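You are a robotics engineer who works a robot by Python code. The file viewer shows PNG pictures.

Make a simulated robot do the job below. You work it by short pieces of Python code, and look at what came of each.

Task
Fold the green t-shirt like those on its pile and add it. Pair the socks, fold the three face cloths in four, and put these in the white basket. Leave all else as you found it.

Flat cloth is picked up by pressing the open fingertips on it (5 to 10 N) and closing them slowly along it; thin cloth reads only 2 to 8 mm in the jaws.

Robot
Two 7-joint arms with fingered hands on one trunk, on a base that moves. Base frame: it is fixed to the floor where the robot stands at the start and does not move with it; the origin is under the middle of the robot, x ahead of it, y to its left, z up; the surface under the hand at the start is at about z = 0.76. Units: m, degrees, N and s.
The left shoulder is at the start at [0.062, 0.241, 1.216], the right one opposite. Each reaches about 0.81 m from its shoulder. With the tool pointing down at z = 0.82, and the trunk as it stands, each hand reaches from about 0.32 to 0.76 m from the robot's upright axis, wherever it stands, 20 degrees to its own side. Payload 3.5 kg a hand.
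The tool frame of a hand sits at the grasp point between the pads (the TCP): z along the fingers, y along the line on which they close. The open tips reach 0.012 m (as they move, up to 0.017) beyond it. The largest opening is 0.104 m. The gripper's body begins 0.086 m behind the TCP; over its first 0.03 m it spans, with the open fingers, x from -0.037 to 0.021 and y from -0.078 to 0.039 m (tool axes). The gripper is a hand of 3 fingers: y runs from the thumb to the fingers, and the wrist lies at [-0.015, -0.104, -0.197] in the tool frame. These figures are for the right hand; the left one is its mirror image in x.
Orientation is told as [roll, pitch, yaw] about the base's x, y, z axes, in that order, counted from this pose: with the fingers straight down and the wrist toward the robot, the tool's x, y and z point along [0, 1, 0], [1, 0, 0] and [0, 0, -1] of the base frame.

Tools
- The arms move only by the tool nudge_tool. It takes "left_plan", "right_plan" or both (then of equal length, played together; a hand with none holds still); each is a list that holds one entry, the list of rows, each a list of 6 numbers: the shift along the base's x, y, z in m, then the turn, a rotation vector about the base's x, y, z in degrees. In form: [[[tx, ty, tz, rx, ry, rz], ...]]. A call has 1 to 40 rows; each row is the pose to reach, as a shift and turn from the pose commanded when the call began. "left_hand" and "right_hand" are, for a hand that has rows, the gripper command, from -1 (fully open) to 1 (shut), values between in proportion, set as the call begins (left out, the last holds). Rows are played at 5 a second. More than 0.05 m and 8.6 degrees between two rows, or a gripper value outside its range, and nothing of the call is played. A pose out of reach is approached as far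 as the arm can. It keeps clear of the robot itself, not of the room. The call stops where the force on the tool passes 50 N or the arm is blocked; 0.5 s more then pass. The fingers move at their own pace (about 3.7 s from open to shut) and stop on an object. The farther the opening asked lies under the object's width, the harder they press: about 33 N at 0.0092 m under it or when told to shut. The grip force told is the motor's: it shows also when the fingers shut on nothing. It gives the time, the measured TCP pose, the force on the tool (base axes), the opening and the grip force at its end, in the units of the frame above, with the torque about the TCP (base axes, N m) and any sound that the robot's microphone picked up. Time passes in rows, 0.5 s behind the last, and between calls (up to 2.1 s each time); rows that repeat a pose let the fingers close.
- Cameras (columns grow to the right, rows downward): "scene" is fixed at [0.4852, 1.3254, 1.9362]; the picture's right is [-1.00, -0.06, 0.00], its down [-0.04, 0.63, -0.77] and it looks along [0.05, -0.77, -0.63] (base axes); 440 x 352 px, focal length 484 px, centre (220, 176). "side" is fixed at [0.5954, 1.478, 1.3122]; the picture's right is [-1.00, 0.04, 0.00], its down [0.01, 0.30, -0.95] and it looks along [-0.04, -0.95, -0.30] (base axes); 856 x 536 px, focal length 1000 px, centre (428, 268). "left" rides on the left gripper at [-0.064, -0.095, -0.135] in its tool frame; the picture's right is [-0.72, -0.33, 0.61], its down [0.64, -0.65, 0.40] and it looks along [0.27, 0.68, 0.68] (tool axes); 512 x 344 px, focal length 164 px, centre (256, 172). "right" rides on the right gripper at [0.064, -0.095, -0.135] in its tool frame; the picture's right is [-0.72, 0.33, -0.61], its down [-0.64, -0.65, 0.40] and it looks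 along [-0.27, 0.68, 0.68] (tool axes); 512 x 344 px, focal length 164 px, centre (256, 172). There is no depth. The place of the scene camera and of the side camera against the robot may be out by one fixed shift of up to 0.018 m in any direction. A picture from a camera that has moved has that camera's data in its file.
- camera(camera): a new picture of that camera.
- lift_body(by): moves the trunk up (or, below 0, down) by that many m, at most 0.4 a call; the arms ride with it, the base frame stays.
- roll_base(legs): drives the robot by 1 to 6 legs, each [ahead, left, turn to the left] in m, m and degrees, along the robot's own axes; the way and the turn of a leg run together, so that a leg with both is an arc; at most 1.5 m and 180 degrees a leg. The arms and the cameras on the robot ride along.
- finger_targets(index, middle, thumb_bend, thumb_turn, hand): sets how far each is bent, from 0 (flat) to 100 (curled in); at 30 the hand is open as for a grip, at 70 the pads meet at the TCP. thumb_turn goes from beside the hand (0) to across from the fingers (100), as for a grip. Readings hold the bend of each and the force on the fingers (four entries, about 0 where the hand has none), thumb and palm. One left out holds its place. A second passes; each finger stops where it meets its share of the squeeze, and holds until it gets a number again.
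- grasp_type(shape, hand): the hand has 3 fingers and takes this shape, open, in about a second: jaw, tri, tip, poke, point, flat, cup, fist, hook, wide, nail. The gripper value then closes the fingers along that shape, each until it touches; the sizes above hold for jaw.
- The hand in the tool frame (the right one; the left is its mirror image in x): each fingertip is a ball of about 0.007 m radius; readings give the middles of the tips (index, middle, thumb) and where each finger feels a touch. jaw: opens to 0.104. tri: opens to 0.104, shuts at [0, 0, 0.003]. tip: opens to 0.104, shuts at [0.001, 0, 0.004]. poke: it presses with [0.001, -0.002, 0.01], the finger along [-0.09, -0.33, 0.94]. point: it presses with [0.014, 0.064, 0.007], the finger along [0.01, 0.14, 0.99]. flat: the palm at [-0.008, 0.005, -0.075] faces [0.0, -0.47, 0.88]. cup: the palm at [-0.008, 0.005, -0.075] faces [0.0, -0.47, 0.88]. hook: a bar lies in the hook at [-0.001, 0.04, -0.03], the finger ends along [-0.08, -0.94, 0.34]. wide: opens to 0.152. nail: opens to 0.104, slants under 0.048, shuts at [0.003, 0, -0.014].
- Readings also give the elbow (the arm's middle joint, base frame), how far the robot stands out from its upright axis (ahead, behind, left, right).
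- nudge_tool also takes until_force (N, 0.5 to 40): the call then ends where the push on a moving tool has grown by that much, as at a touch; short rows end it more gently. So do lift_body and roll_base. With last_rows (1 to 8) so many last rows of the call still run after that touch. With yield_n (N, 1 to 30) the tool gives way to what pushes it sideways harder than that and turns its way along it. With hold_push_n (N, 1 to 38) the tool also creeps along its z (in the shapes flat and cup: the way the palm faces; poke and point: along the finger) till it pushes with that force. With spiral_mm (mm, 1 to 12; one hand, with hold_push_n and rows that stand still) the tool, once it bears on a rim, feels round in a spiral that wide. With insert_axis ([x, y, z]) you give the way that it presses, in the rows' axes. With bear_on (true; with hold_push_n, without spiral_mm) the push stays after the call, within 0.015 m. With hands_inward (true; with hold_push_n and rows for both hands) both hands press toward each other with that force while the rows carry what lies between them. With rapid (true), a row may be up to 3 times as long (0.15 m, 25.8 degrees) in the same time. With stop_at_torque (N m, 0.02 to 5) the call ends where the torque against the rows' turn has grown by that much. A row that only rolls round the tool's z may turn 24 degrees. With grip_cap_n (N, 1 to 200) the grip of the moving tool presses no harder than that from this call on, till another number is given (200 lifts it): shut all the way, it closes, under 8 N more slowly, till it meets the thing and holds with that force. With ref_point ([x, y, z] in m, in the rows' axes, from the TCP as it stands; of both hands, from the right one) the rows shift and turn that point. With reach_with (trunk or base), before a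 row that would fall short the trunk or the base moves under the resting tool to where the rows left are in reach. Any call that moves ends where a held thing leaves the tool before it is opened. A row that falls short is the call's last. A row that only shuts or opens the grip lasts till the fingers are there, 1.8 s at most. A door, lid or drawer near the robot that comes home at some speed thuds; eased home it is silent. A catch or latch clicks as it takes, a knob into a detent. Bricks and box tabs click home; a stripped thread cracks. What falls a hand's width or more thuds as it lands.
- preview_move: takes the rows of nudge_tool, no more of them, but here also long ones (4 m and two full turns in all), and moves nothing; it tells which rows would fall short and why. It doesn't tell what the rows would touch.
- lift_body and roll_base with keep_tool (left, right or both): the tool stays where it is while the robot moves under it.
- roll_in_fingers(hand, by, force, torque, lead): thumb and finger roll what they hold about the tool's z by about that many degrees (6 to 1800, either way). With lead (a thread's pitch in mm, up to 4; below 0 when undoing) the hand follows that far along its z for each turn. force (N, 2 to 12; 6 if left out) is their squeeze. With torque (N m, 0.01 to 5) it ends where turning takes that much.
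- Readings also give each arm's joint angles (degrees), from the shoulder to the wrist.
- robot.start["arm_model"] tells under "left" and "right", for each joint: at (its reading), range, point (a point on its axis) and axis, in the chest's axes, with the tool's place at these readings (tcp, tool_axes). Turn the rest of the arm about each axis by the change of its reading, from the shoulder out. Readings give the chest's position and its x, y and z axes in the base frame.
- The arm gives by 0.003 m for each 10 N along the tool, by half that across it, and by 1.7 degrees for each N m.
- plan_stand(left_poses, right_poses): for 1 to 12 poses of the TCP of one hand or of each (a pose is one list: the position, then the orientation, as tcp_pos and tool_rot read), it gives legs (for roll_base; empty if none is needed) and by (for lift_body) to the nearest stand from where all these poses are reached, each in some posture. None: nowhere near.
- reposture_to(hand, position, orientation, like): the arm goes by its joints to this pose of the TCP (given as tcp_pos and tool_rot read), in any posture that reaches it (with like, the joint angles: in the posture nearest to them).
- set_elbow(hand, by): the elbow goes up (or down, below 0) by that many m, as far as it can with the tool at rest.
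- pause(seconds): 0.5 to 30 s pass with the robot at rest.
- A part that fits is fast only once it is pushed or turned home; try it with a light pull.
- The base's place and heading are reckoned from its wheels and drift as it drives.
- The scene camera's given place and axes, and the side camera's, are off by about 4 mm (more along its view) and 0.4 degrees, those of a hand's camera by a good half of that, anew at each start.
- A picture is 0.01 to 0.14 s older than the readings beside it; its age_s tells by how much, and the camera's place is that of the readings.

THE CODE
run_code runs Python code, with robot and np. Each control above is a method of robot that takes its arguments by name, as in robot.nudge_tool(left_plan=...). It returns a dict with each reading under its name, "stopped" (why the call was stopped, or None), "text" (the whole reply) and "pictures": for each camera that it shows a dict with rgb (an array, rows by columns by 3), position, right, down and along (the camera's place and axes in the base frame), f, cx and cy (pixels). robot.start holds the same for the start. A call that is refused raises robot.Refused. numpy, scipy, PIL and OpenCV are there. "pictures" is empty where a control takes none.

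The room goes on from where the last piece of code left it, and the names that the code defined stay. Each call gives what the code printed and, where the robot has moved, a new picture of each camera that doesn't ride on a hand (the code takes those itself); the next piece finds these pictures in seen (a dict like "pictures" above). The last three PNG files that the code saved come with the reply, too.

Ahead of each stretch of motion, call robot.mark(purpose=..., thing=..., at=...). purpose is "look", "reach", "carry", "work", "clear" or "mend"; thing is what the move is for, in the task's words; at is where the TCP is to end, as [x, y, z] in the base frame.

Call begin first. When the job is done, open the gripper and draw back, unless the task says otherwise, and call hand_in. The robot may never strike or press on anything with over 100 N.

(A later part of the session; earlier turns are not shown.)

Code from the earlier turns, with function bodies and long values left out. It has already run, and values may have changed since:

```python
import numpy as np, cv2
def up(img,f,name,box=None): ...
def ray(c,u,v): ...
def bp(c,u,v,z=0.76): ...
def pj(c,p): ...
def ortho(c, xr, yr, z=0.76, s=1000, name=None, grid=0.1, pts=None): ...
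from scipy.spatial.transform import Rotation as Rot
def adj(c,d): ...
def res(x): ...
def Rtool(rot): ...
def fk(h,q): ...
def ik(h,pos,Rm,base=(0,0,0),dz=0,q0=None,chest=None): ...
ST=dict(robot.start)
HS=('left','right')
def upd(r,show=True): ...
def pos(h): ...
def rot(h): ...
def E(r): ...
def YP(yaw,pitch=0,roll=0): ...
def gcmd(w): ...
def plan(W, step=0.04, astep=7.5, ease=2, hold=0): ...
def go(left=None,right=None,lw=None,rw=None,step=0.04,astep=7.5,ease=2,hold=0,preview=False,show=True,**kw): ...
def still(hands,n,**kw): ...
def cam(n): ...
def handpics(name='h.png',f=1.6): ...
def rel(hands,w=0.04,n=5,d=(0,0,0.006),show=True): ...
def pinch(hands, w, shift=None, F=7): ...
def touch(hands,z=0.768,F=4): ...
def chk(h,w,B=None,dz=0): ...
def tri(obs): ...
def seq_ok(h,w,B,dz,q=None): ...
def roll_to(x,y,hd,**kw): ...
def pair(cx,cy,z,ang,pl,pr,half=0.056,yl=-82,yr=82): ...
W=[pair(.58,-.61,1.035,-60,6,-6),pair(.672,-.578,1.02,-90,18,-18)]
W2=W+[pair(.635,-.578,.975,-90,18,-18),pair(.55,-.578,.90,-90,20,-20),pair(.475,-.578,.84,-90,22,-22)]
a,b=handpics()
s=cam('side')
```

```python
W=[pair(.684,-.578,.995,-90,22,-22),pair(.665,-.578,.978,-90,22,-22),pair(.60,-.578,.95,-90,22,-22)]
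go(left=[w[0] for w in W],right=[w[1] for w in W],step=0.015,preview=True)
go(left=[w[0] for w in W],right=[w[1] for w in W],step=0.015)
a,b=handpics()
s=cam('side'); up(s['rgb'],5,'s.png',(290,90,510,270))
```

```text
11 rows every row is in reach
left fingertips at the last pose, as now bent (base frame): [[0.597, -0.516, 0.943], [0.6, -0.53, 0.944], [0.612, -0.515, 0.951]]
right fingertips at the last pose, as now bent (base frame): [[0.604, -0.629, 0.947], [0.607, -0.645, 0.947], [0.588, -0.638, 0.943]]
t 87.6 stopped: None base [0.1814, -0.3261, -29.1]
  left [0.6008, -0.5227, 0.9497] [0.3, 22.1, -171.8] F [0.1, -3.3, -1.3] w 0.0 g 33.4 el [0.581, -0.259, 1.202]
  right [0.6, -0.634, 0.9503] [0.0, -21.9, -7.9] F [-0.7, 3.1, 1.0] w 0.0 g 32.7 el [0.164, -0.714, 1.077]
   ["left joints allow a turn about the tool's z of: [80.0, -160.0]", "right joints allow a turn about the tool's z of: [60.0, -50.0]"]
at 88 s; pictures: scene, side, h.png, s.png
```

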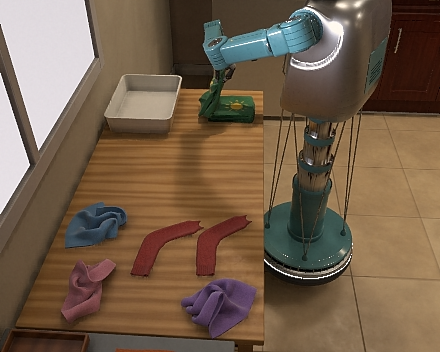

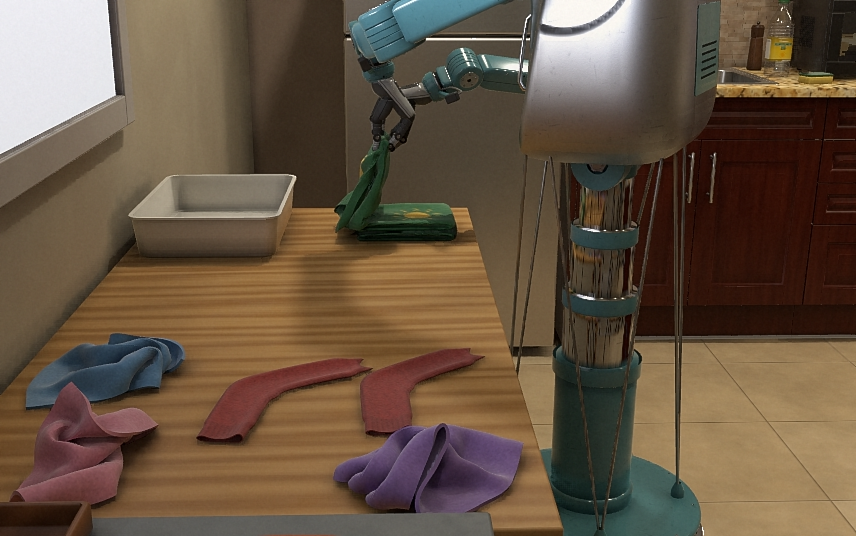

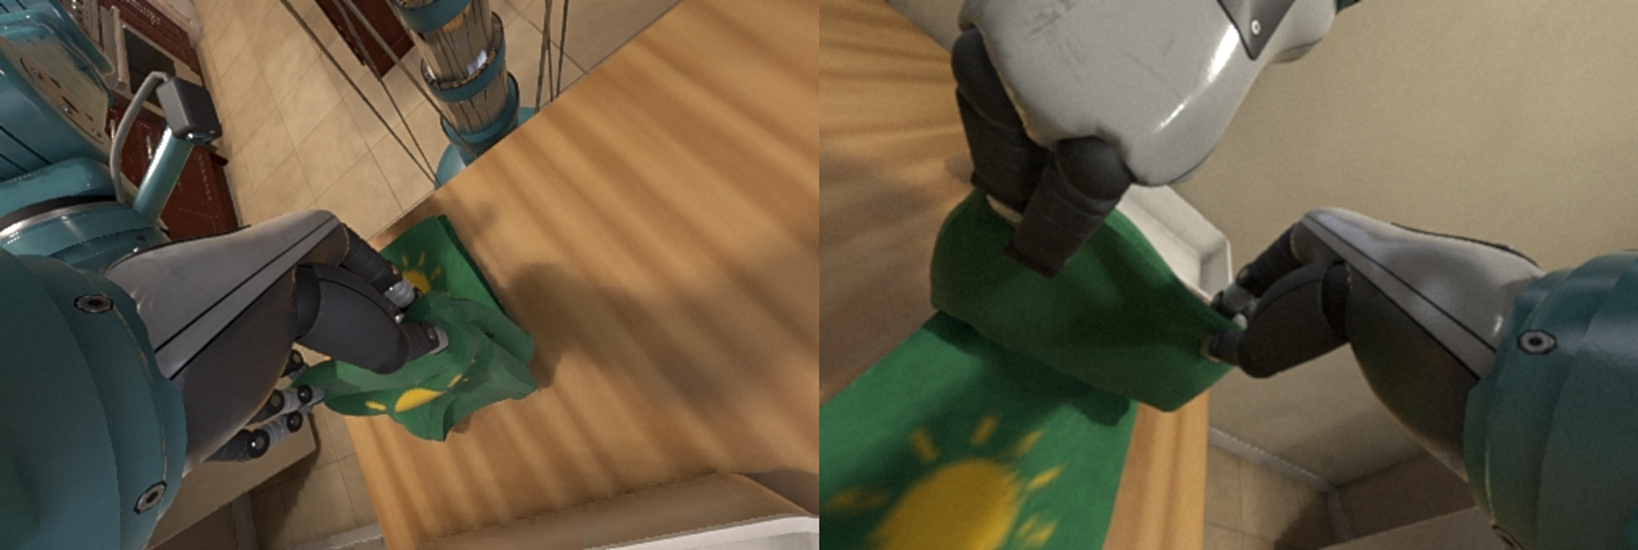

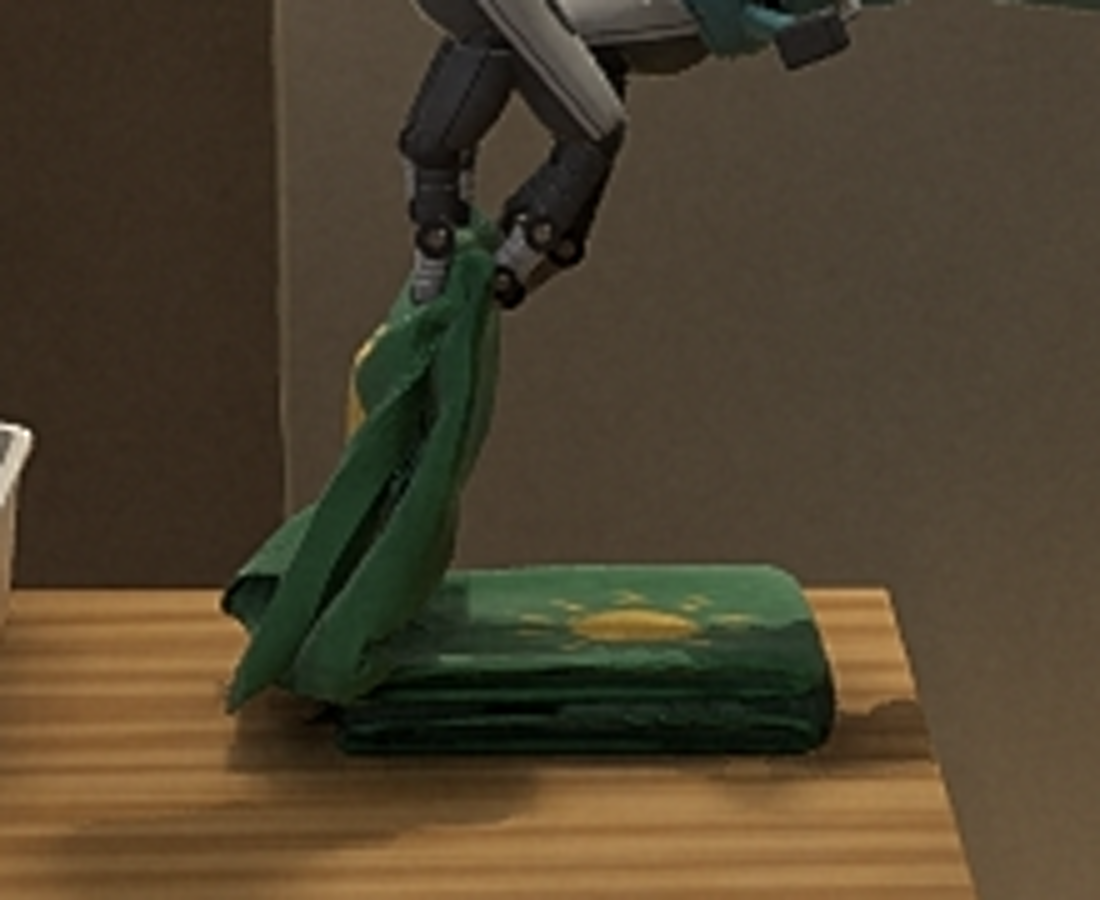

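```python
W=[pair(.55,-.583,.935,-90,22,-22),pair(.50,-.584,.89,-90,25,-25),pair(.474,-.583,.842,-90,28,-28)]
go(left=[w[0] for w in W],right=[w[1] for w in W],step=0.015,preview=True)
go(left=[w[0] for w in W],right=[w[1] for w in W],step=0.015)
a,b=handpics()
s=cam('side'); up(s['rgb'],5,'s.png',(310,90,530,270))
c=cam('scene'); up(c['rgb'],9,'c.png',(180,50,290,140))
```

```text
14 rows every row is in reach
left fingertips at the last pose, as now bent (base frame): [[0.471, -0.52, 0.835], [0.473, -0.535, 0.836], [0.485, -0.52, 0.845]]
right fingertips at the last pose, as now bent (base frame): [[0.478, -0.634, 0.839], [0.481, -0.65, 0.84], [0.463, -0.642, 0.833]]
t 93.6 stopped: None base [0.1815, -0.3261, -29.1]
  left [0.4746, -0.5269, 0.8419] [0.2, 27.8, -171.9] F [0.5, -3.8, -0.1] w 0.0 g 33.1 el [0.525, -0.275, 1.138]
  right [0.4734, -0.6379, 0.8415] [0.0, -28.0, -8.1] F [-1.6, 2.6, 2.4] w 0.0 g 33.4 el [0.024, -0.661, 1.053]
   ["left joints allow a turn about the tool's z of: [40.0, -130.0]", "right joints allow a turn about the tool's z of: [40.0, -180.0]"]
at 95 s; pictures: scene, side, h.png, s.png, c.png
```

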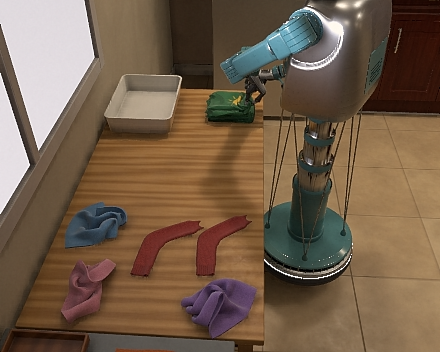

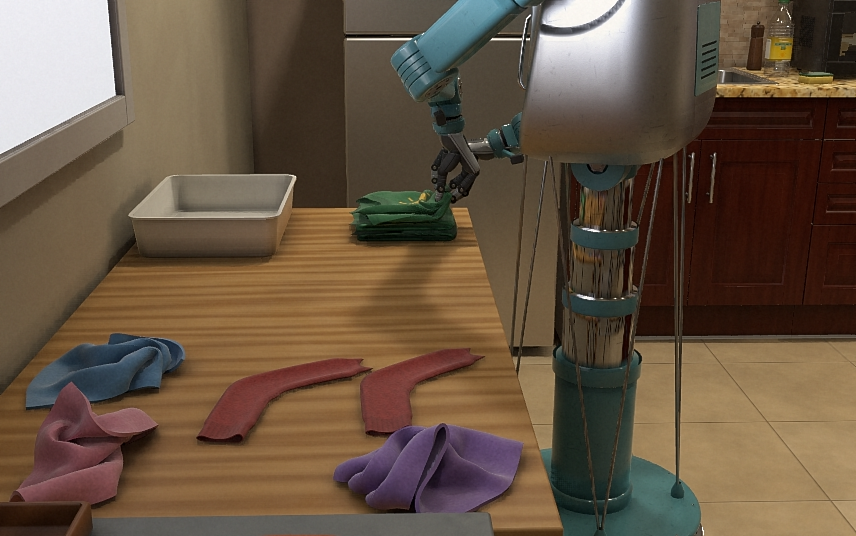

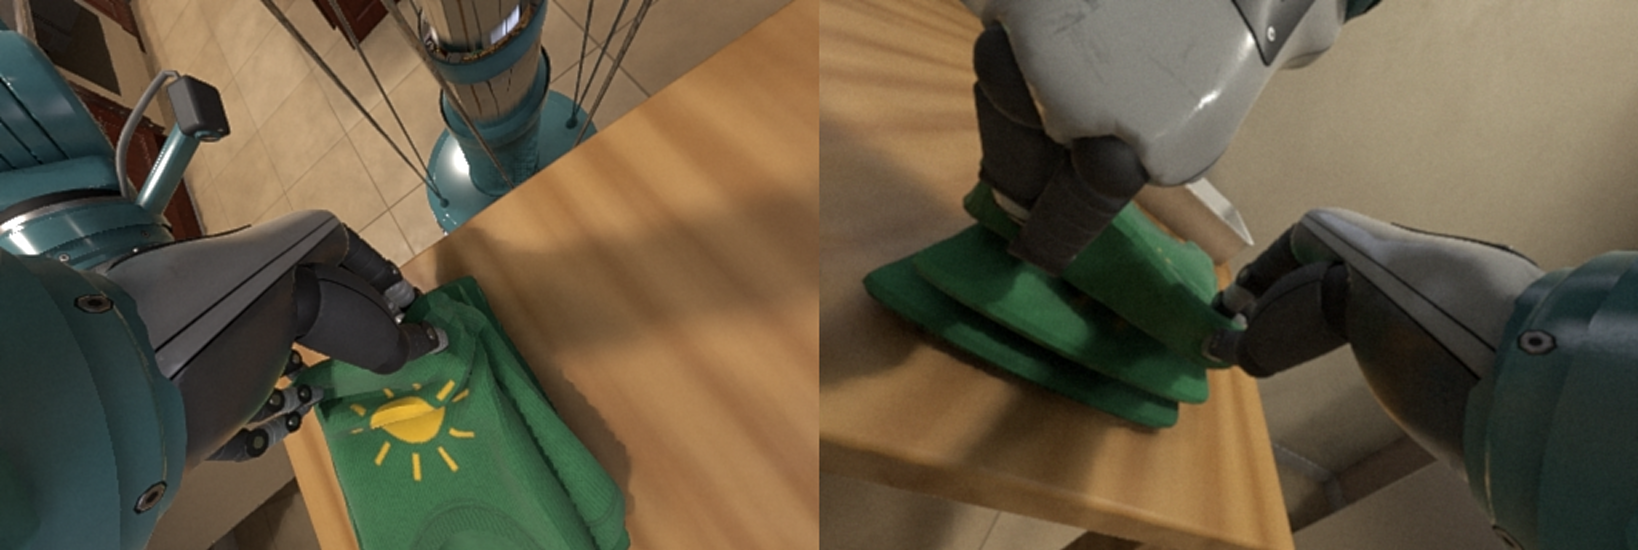

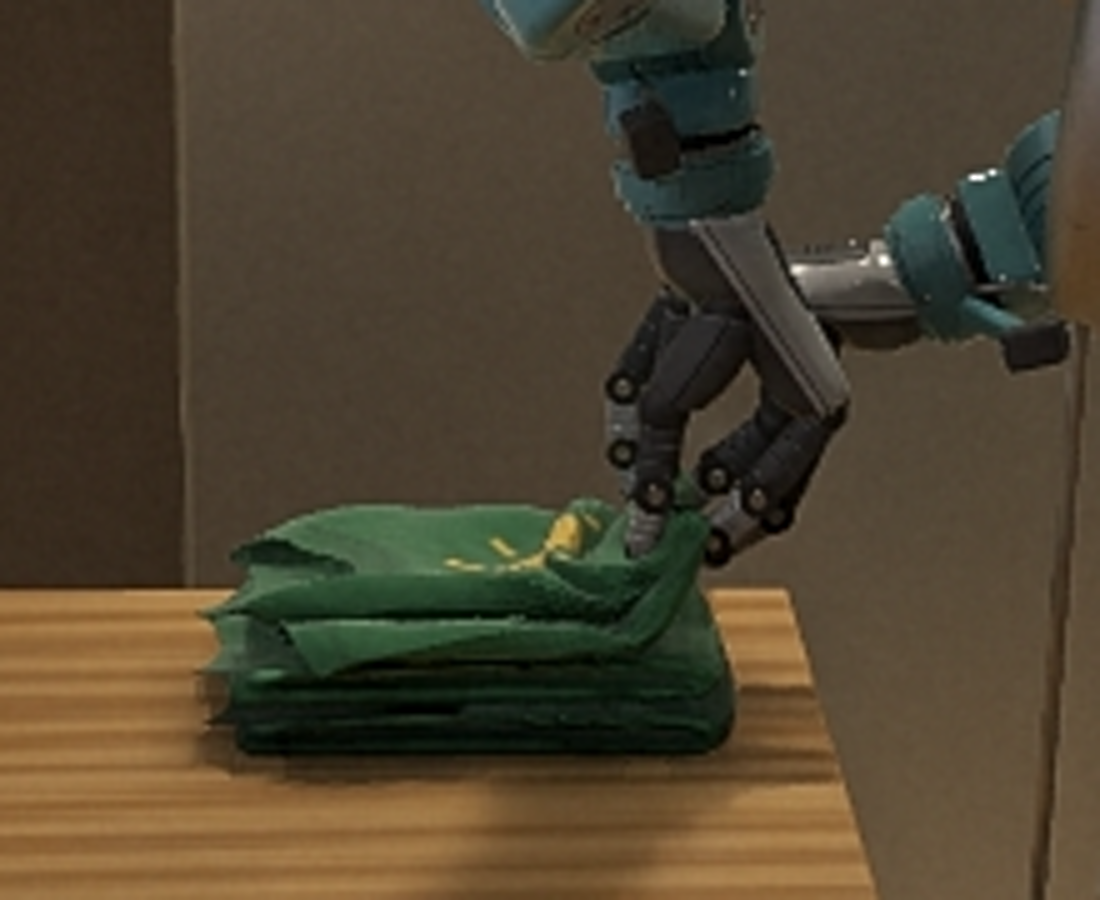

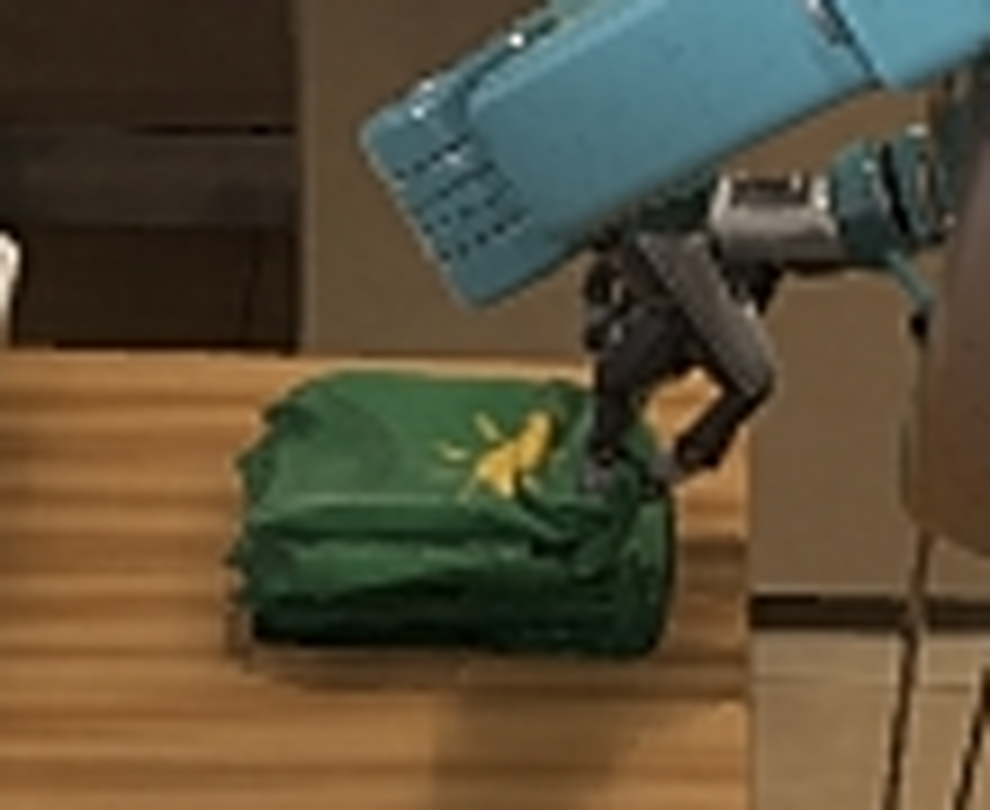

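```python
W=[pair(.470,-.583,.832,-90,30,-30)]
go(left=[w[0] for w in W],right=[w[1] for w in W],step=0.01,ease=0)
robot.mark(purpose='clear',thing='green t-shirt',at=[0.41,-0.639,0.87])
rel(HS,0.04,5,d=(-0.010,0,0.003))
W=[pair(.425,-.583,.836,-90,30,-30),pair(.405,-.583,.87,-90,28,-28)]
go(left=[w[0] for w in W],right=[w[1] for w in W],step=0.015,preview=True)
go(left=[w[0] for w in W],right=[w[1] for w in W],step=0.015)
a,b=handpics()
s=cam('side'); up(s['rgb'],5,'s.png',(310,90,530,270))
c=cam('scene'); up(c['rgb'],9,'c.png',(180,50,290,140))
```

```text
t 96.4 stopped: None base [0.1814, -0.3261, -29.1]
  left [0.4699, -0.527, 0.8325] [-0.1, 29.9, -172.0] F [0.5, -4.0, 0.9] w 0.0 g 33.1 el [0.518, -0.281, 1.135]
  right [0.4699, -0.6387, 0.8334] [-0.2, -30.2, -7.7] F [-2.3, 2.7, 3.8] w 0.0 g 33.1 el [0.018, -0.64, 1.048]
   ["left joints allow a turn about the tool's z of: [40.0, -130.0]", "right joints allow a turn about the tool's z of: [30.0, -180.0]"]
t 97.9 stopped: None base [0.1815, -0.3261, -29.1]
  left [0.4588, -0.5262, 0.8349] [-0.3, 30.0, -172.0] F [0.9, -0.8, 0.6] w 0.0413 g 0.1 el [0.518, -0.283, 1.137]
  right [0.4602, -0.6407, 0.8357] [-0.3, -30.2, -7.7] F [-2.3, -0.7, 1.9] w 0.0409 g 0.0 el [0.008, -0.6401, 1.051]
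   ["left joints allow a turn about the tool's z of: [40.0, -130.0]", "right joints allow a turn about the tool's z of: [30.0, -180.0]"]
7 rows every row is in reach
left fingertips at the last pose, as now bent (base frame): [[0.383, -0.523, 0.854], [0.385, -0.54, 0.854], [0.431, -0.523, 0.881]]
right fingertips at the last pose, as now bent (base frame): [[0.431, -0.636, 0.879], [0.429, -0.653, 0.879], [0.381, -0.635, 0.854]]
t 99.8 stopped: None base [0.1815, -0.3261, -29.1]
  left [0.4051, -0.5267, 0.87] [0.0, 28.2, -171.8] F [1.3, -1.0, -0.1] w 0.0413 g 0.1 el [0.508, -0.283, 1.128]
  right [0.4041, -0.6388, 0.8694] [0.3, -27.7, -8.1] F [-2.7, -0.5, 1.8] w 0.0409 g 0.1 el [-0.043, -0.669, 1.085]
   ["left joints allow a turn about the tool's z of: [40.0, -80.0]", "right joints allow a turn about the tool's z of: [50.0, -110.0]"]
at 100 s; pictures: scene, side, h.png, s.png, c.png
```

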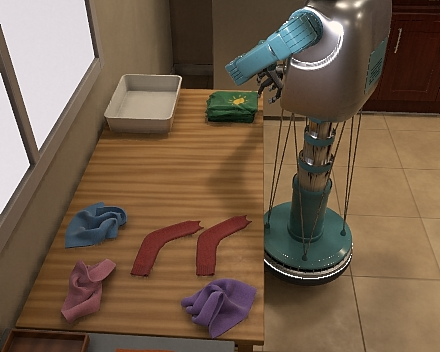

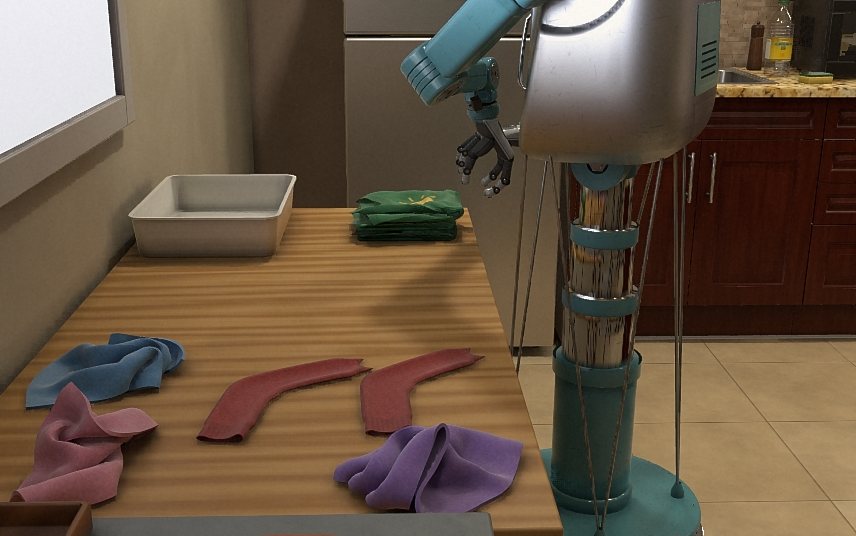

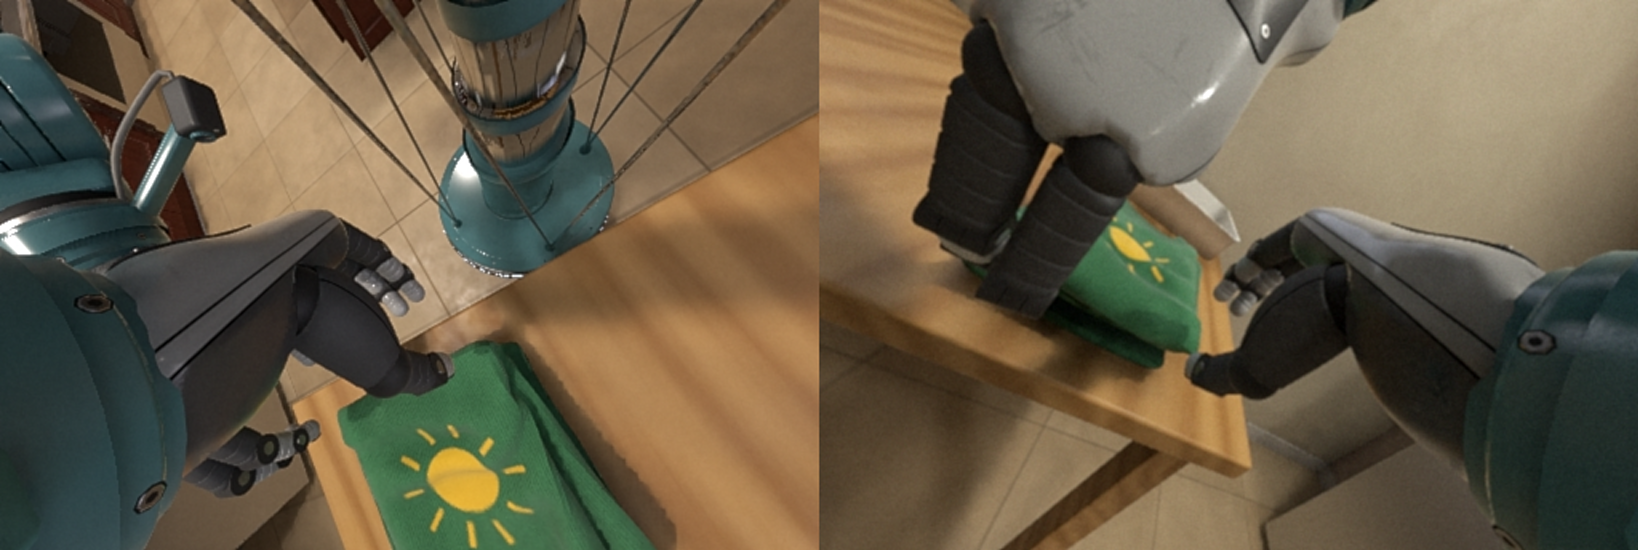

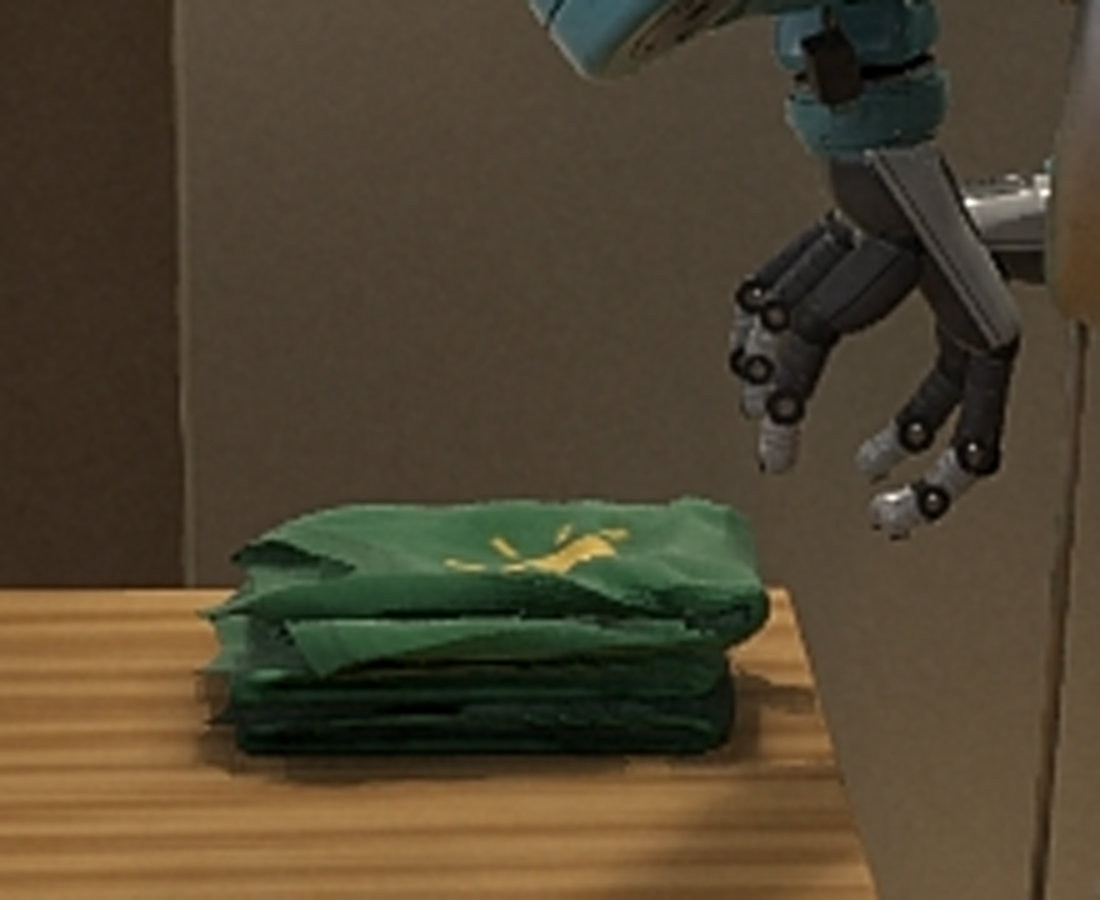

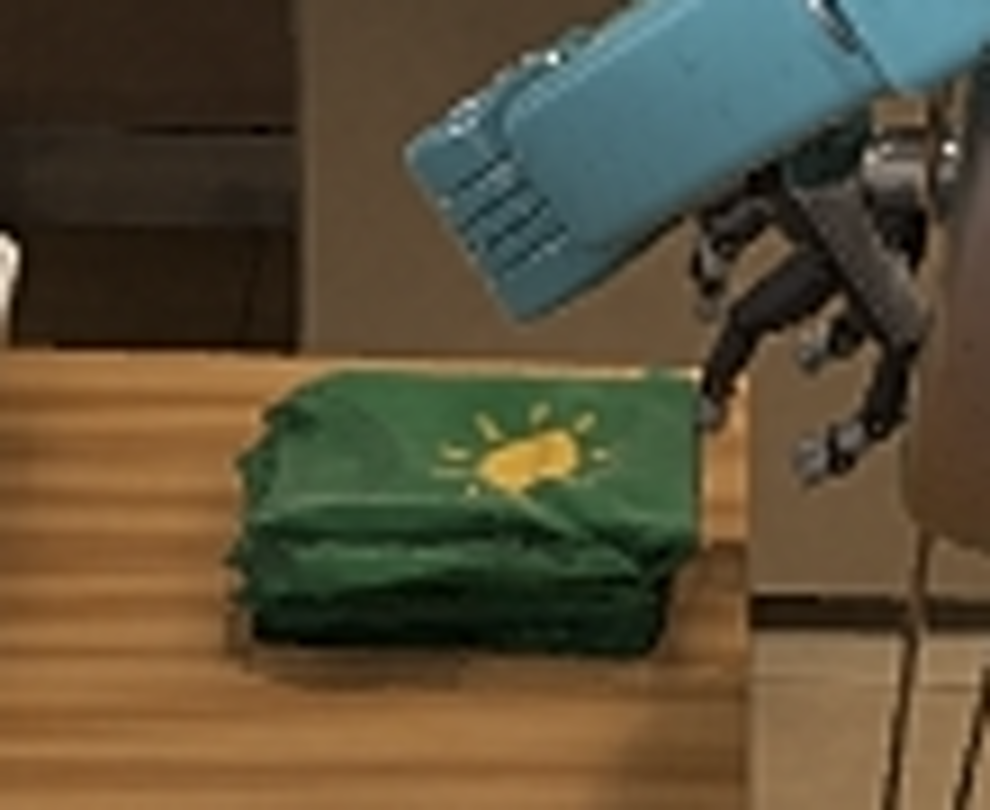

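```python
ortho(a,(0.38,0.72),(-0.75,-0.42),z=0.82,s=2000,name='o2.png',grid=0.05)
ortho(c,(0.40,0.90),(0.05,0.50),z=0.766,s=2000,name='o1.png',grid=0.05)
ortho(s,(0.40,0.90),(0.05,0.50),z=0.766,s=2000,name='o3.png',grid=0.05)
```

```text
at 100 s; pictures: o2.png, o1.png, o3.png
```

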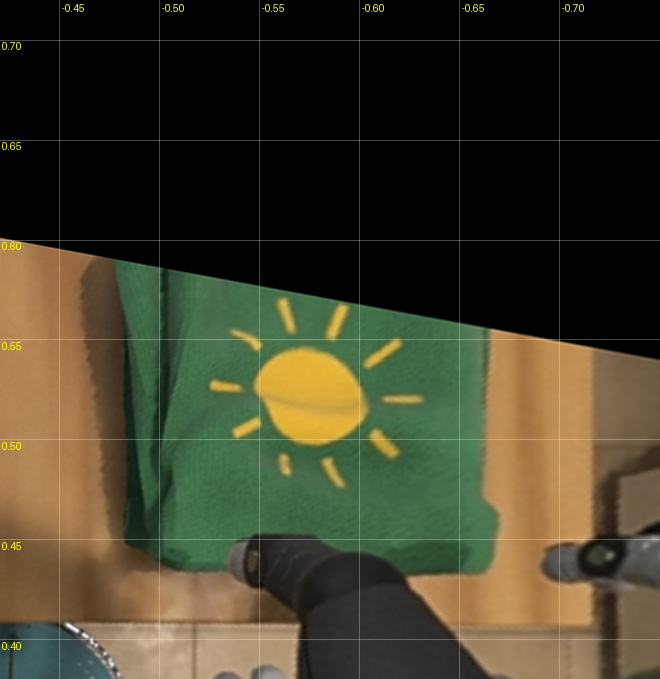

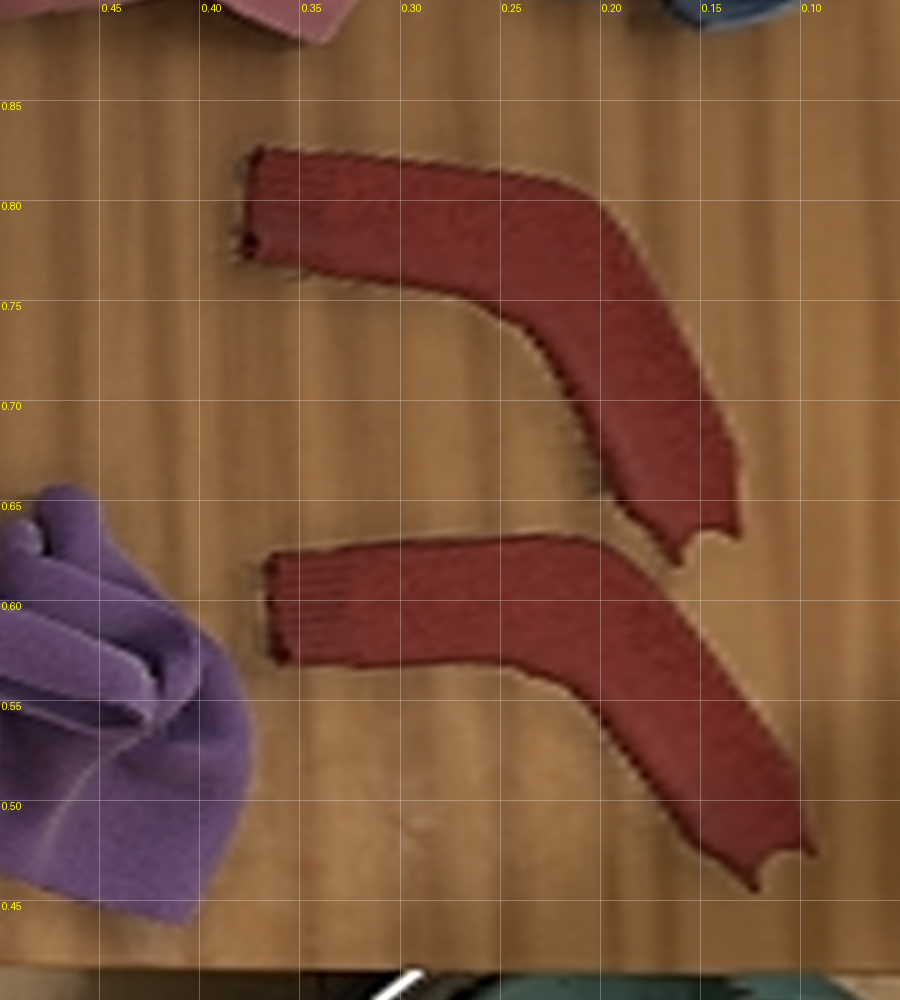

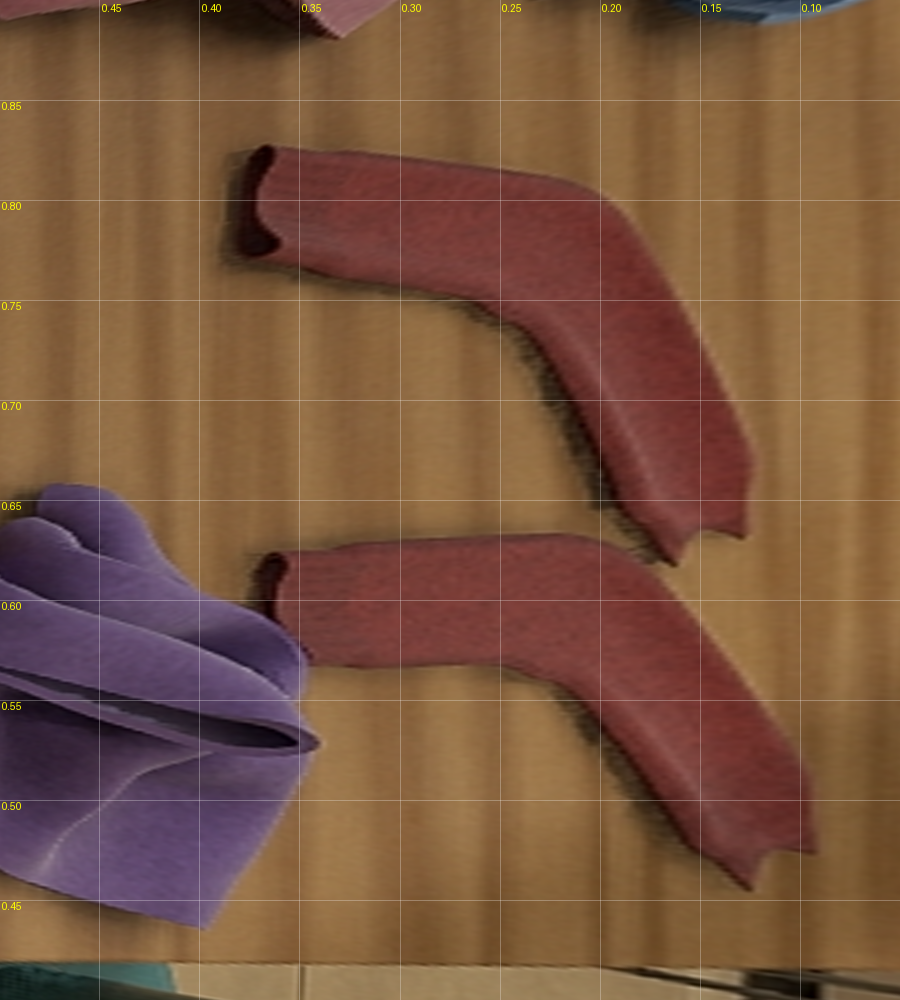

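```python
def relp(x,y,z):
    bx,by,bh=ST['robot x, y, heading']; return np.array([bx,by,0])+Rot.from_euler('z',bh,degrees=True).apply([x,y,z])
robot.mark(purpose='reach',thing='socks',at=[0.675,0.166,0.773])
bh=ST['robot x, y, heading'][2]
LW=[([.47,-.46,.93],YP(-130,12)),(relp(.55,.12,.99),YP(bh,0))]
RW=[([.45,-.64,.92],YP(-8,-15)),(relp(.46,-.09,.99),YP(bh+25,0))]
go(left=LW,right=RW,preview=True,astep=8)
go(left=LW,right=RW,lw=0.03,rw=0.03,astep=8)
roll_to(0.19,0.22,0)
upd(robot.lift_body(by=-0.11))
a,b=handpics()
ortho(a,(0.40,0.90),(0.05,0.50),z=0.768,s=1600,name='o1.png',grid=0.05)
ortho(b,(0.40,0.90),(0.05,0.50),z=0.768,s=1600,name='o2.png',grid=0.05)
```

```text
21 rows every row is in reach
left fingertips at the last pose, as now bent (base frame): [[0.741, -0.507, 0.986], [0.749, -0.492, 0.986], [0.696, -0.475, 0.987]]
right fingertips at the last pose, as now bent (base frame): [[0.568, -0.624, 0.986], [0.567, -0.641, 0.986], [0.512, -0.626, 0.987]]
t 104.6 stopped: None base [0.1814, -0.3261, -29.1]
  left [0.7202, -0.4891, 0.9904] [0.1, -0.2, -29.4] F [-0.2, -0.7, -0.2] w 0.0283 g 0.0 el [0.557, -0.164, 1.124]
  right [0.54, -0.6286, 0.9905] [-0.3, 0.0, -4.3] F [-0.6, 0.2, -0.5] w 0.0304 g 0.0 el [0.191, -0.745, 1.107]
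   ["left joints allow a turn about the tool's z of: [110.0, -100.0]", "right joints allow a turn about the tool's z of: [70.0, -190.0]"]
t 108.1 stopped: None base [0.1899, 0.2056, 0.5]
  left [0.7367, 0.3344, 0.9903] [0.1, -0.2, 0.1] F [0.5, -0.7, 0.3] w 0.0283 g 0.1 el [0.435, 0.537, 1.124]
  right [0.6486, 0.1241, 0.9902] [-0.3, 0.0, 25.2] F [-0.6, 0.6, -0.6] w 0.0304 g 0.0 el [0.401, -0.149, 1.107]
t 110.0 stopped: None base [0.1898, 0.2059, 0.5]
  left [0.7367, 0.3344, 0.8816] [0.1, -0.1, 0.1] F [0.2, -0.3, 0.4] w 0.0283 g 0.1 el [0.422, 0.498, 0.97]
  right [0.6483, 0.1241, 0.8815] [-0.3, -0.1, 25.2] F [-0.2, 0.0, -0.4] w 0.0304 g 0.1 el [0.395, -0.13, 0.967]
at 110 s; pictures: scene, side, h.png, o1.png, o2.png
```

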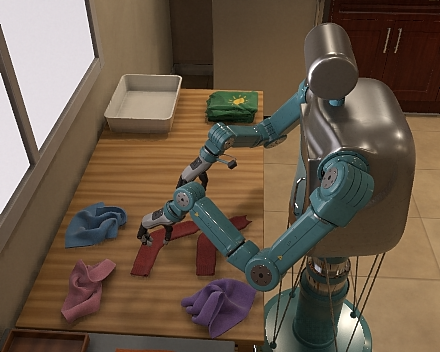

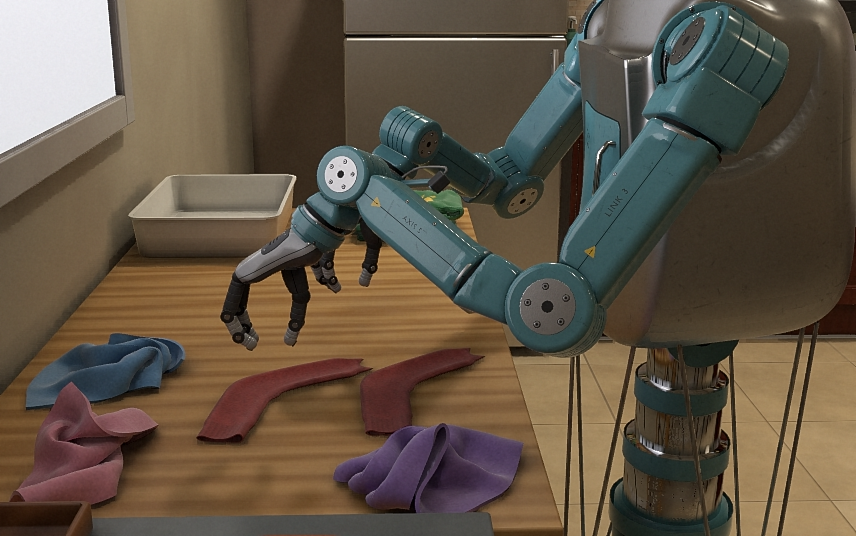

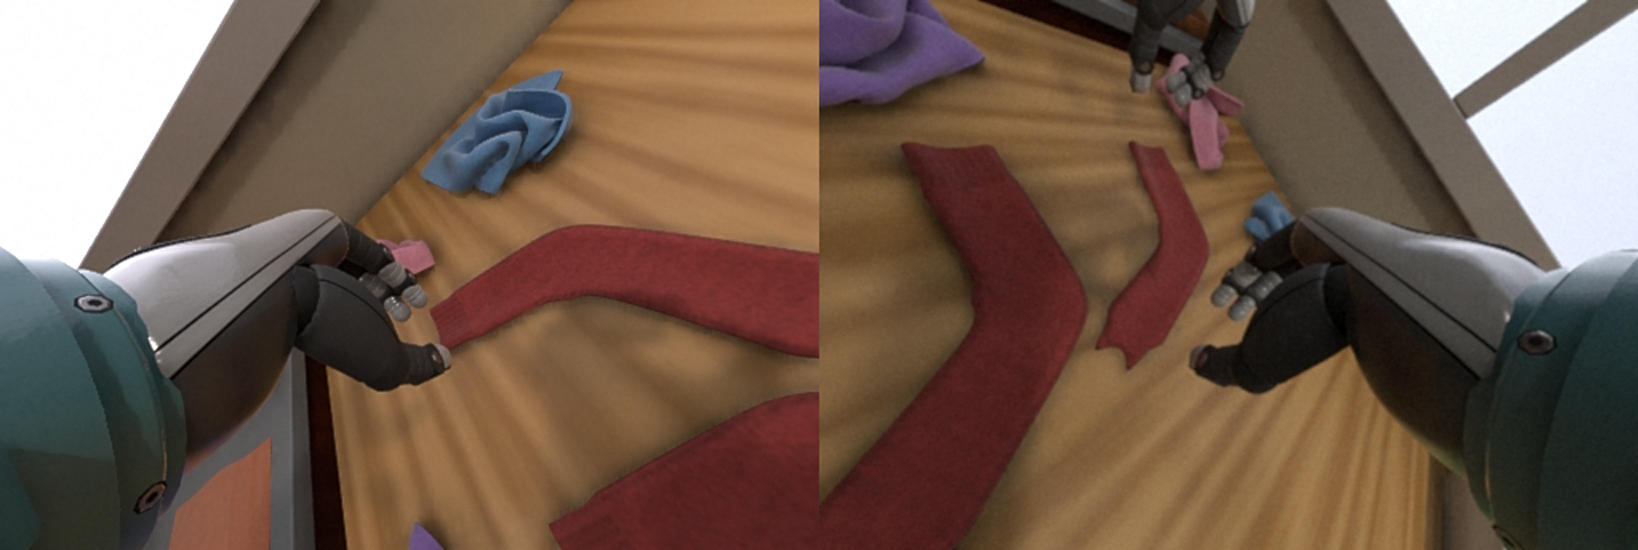

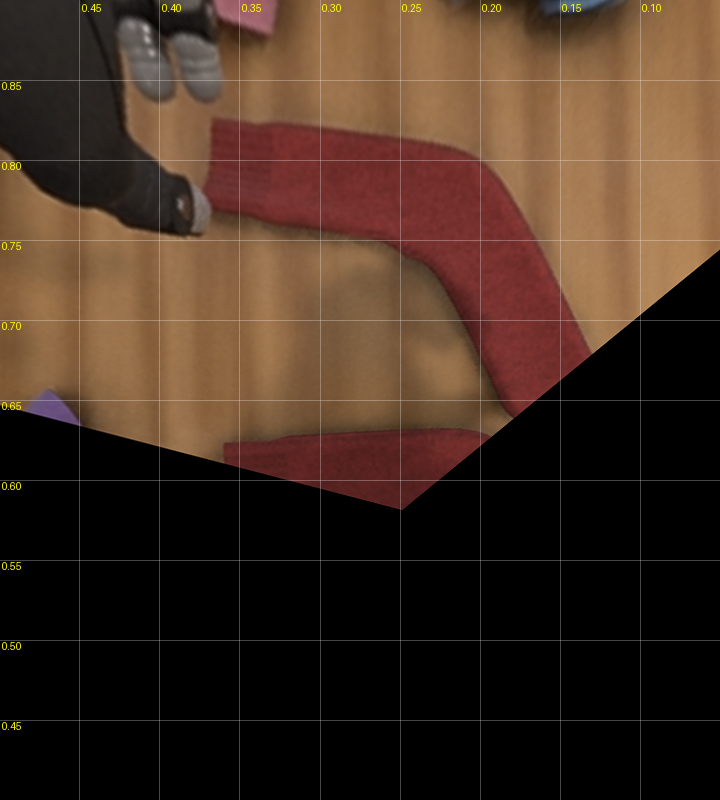

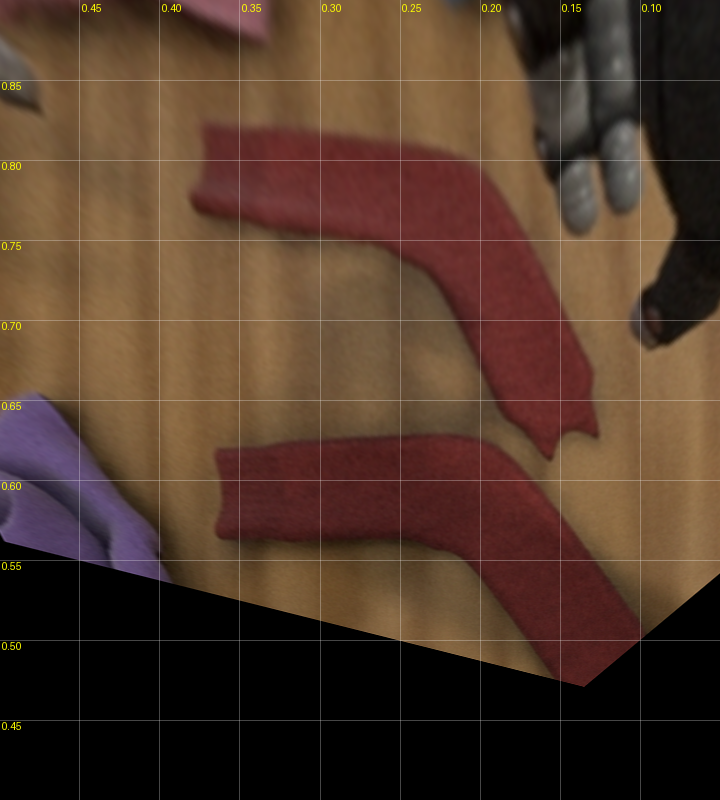

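```python
go(left=[([.785,.332,.82],YP(-4)),([.791,.331,.79],YP(-6))],right=[([.67,.16,.82],YP(27)),([.673,.164,.79],YP(27))])
touch(HS)
pinch(HS,0.03)
robot.mark(purpose='carry',thing='socks',at=[0.508,0.135,0.785])
pl,pr=pos('left'),pos('right')
go(left=[(pl+[-0.01,0,0.07],None)],right=[(pr+[-0.01,0,0.07],None)],step=0.02)
a,b=handpics()
s=cam('side'); up(s['rgb'],3,'s.png',(150,230,520,470))
```

```text
t 111.5 stopped: None base [0.1898, 0.2059, 0.5]
  left [0.7908, 0.331, 0.7888] [0.2, 0.1, -5.8] F [0.0, -0.8, 1.6] w 0.0283 g 0.1 el [0.441, 0.487, 0.983]
  right [0.6734, 0.1642, 0.7882] [0.1, 0.0, 27.0] F [-0.7, 0.1, 0.3] w 0.0304 g 0.1 el [0.39, -0.093, 0.953]
   ["left joints allow a turn about the tool's z of: [70.0, -70.0]", "right joints allow a turn about the tool's z of: [60.0, -120.0]"]
t 113.2 stopped: stopped in row 5 (left hand): the force on the tool changed by as much as was asked; the commanded pose now lies on the row's line, as far along as the tool got base [0.1898, 0.2059, 0.5]
  left [0.7911, 0.331, 0.7733] [0.2, 0.1, -5.7] F [0.5, -0.4, 1.1] w 0.0315 g 0.1 el [0.4399, 0.483, 0.981]
  right [0.6738, 0.1647, 0.7732] [0.1, -0.1, 27.0] F [-0.1, -0.5, 1.1] w 0.0308 g 0.1 el [0.387, -0.09, 0.95]
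   ["left joints allow a turn about the tool's z of: [60.0, -70.0]", "right joints allow a turn about the tool's z of: [60.0, -110.0]", "stopped in row 5 (left hand): the force on the tool changed by as much as was asked; the commanded pose now lies on the row's line, as far along as the tool got"]
t 115.6 stopped: None base [0.1898, 0.2059, 0.5]
  left [0.7909, 0.3293, 0.7731] [-0.1, -0.3, -5.9] F [-0.9, -1.4, 5.4] w 0.0 g 32.9 el [0.439, 0.483, 0.981]
  right [0.6735, 0.1644, 0.7729] [0.2, -0.2, 27.1] F [-0.5, 1.1, 5.3] w 0.0 g 33.4 el [0.386, -0.091, 0.95]
   ["left joints allow a turn about the tool's z of: [60.0, -70.0]", "right joints allow a turn about the tool's z of: [60.0, -110.0]"]
t 117.3 stopped: None base [0.1898, 0.2059, 0.5]
  left [0.7809, 0.3306, 0.8404] [0.0, -0.2, -5.8] F [-0.1, -0.9, 0.3] w 0.0 g 33.4 el [0.444, 0.502, 0.989]
  right [0.6636, 0.1637, 0.8395] [0.1, 0.0, 27.0] F [-0.1, 0.4, -0.8] w 0.0 g 33.0 el [0.397, -0.097, 0.958]
   ["left joints allow a turn about the tool's z of: [80.0, -90.0]", "right joints allow a turn about the tool's z of: [70.0, -150.0]"]
at 117 s; pictures: scene, side, h.png, s.png
```

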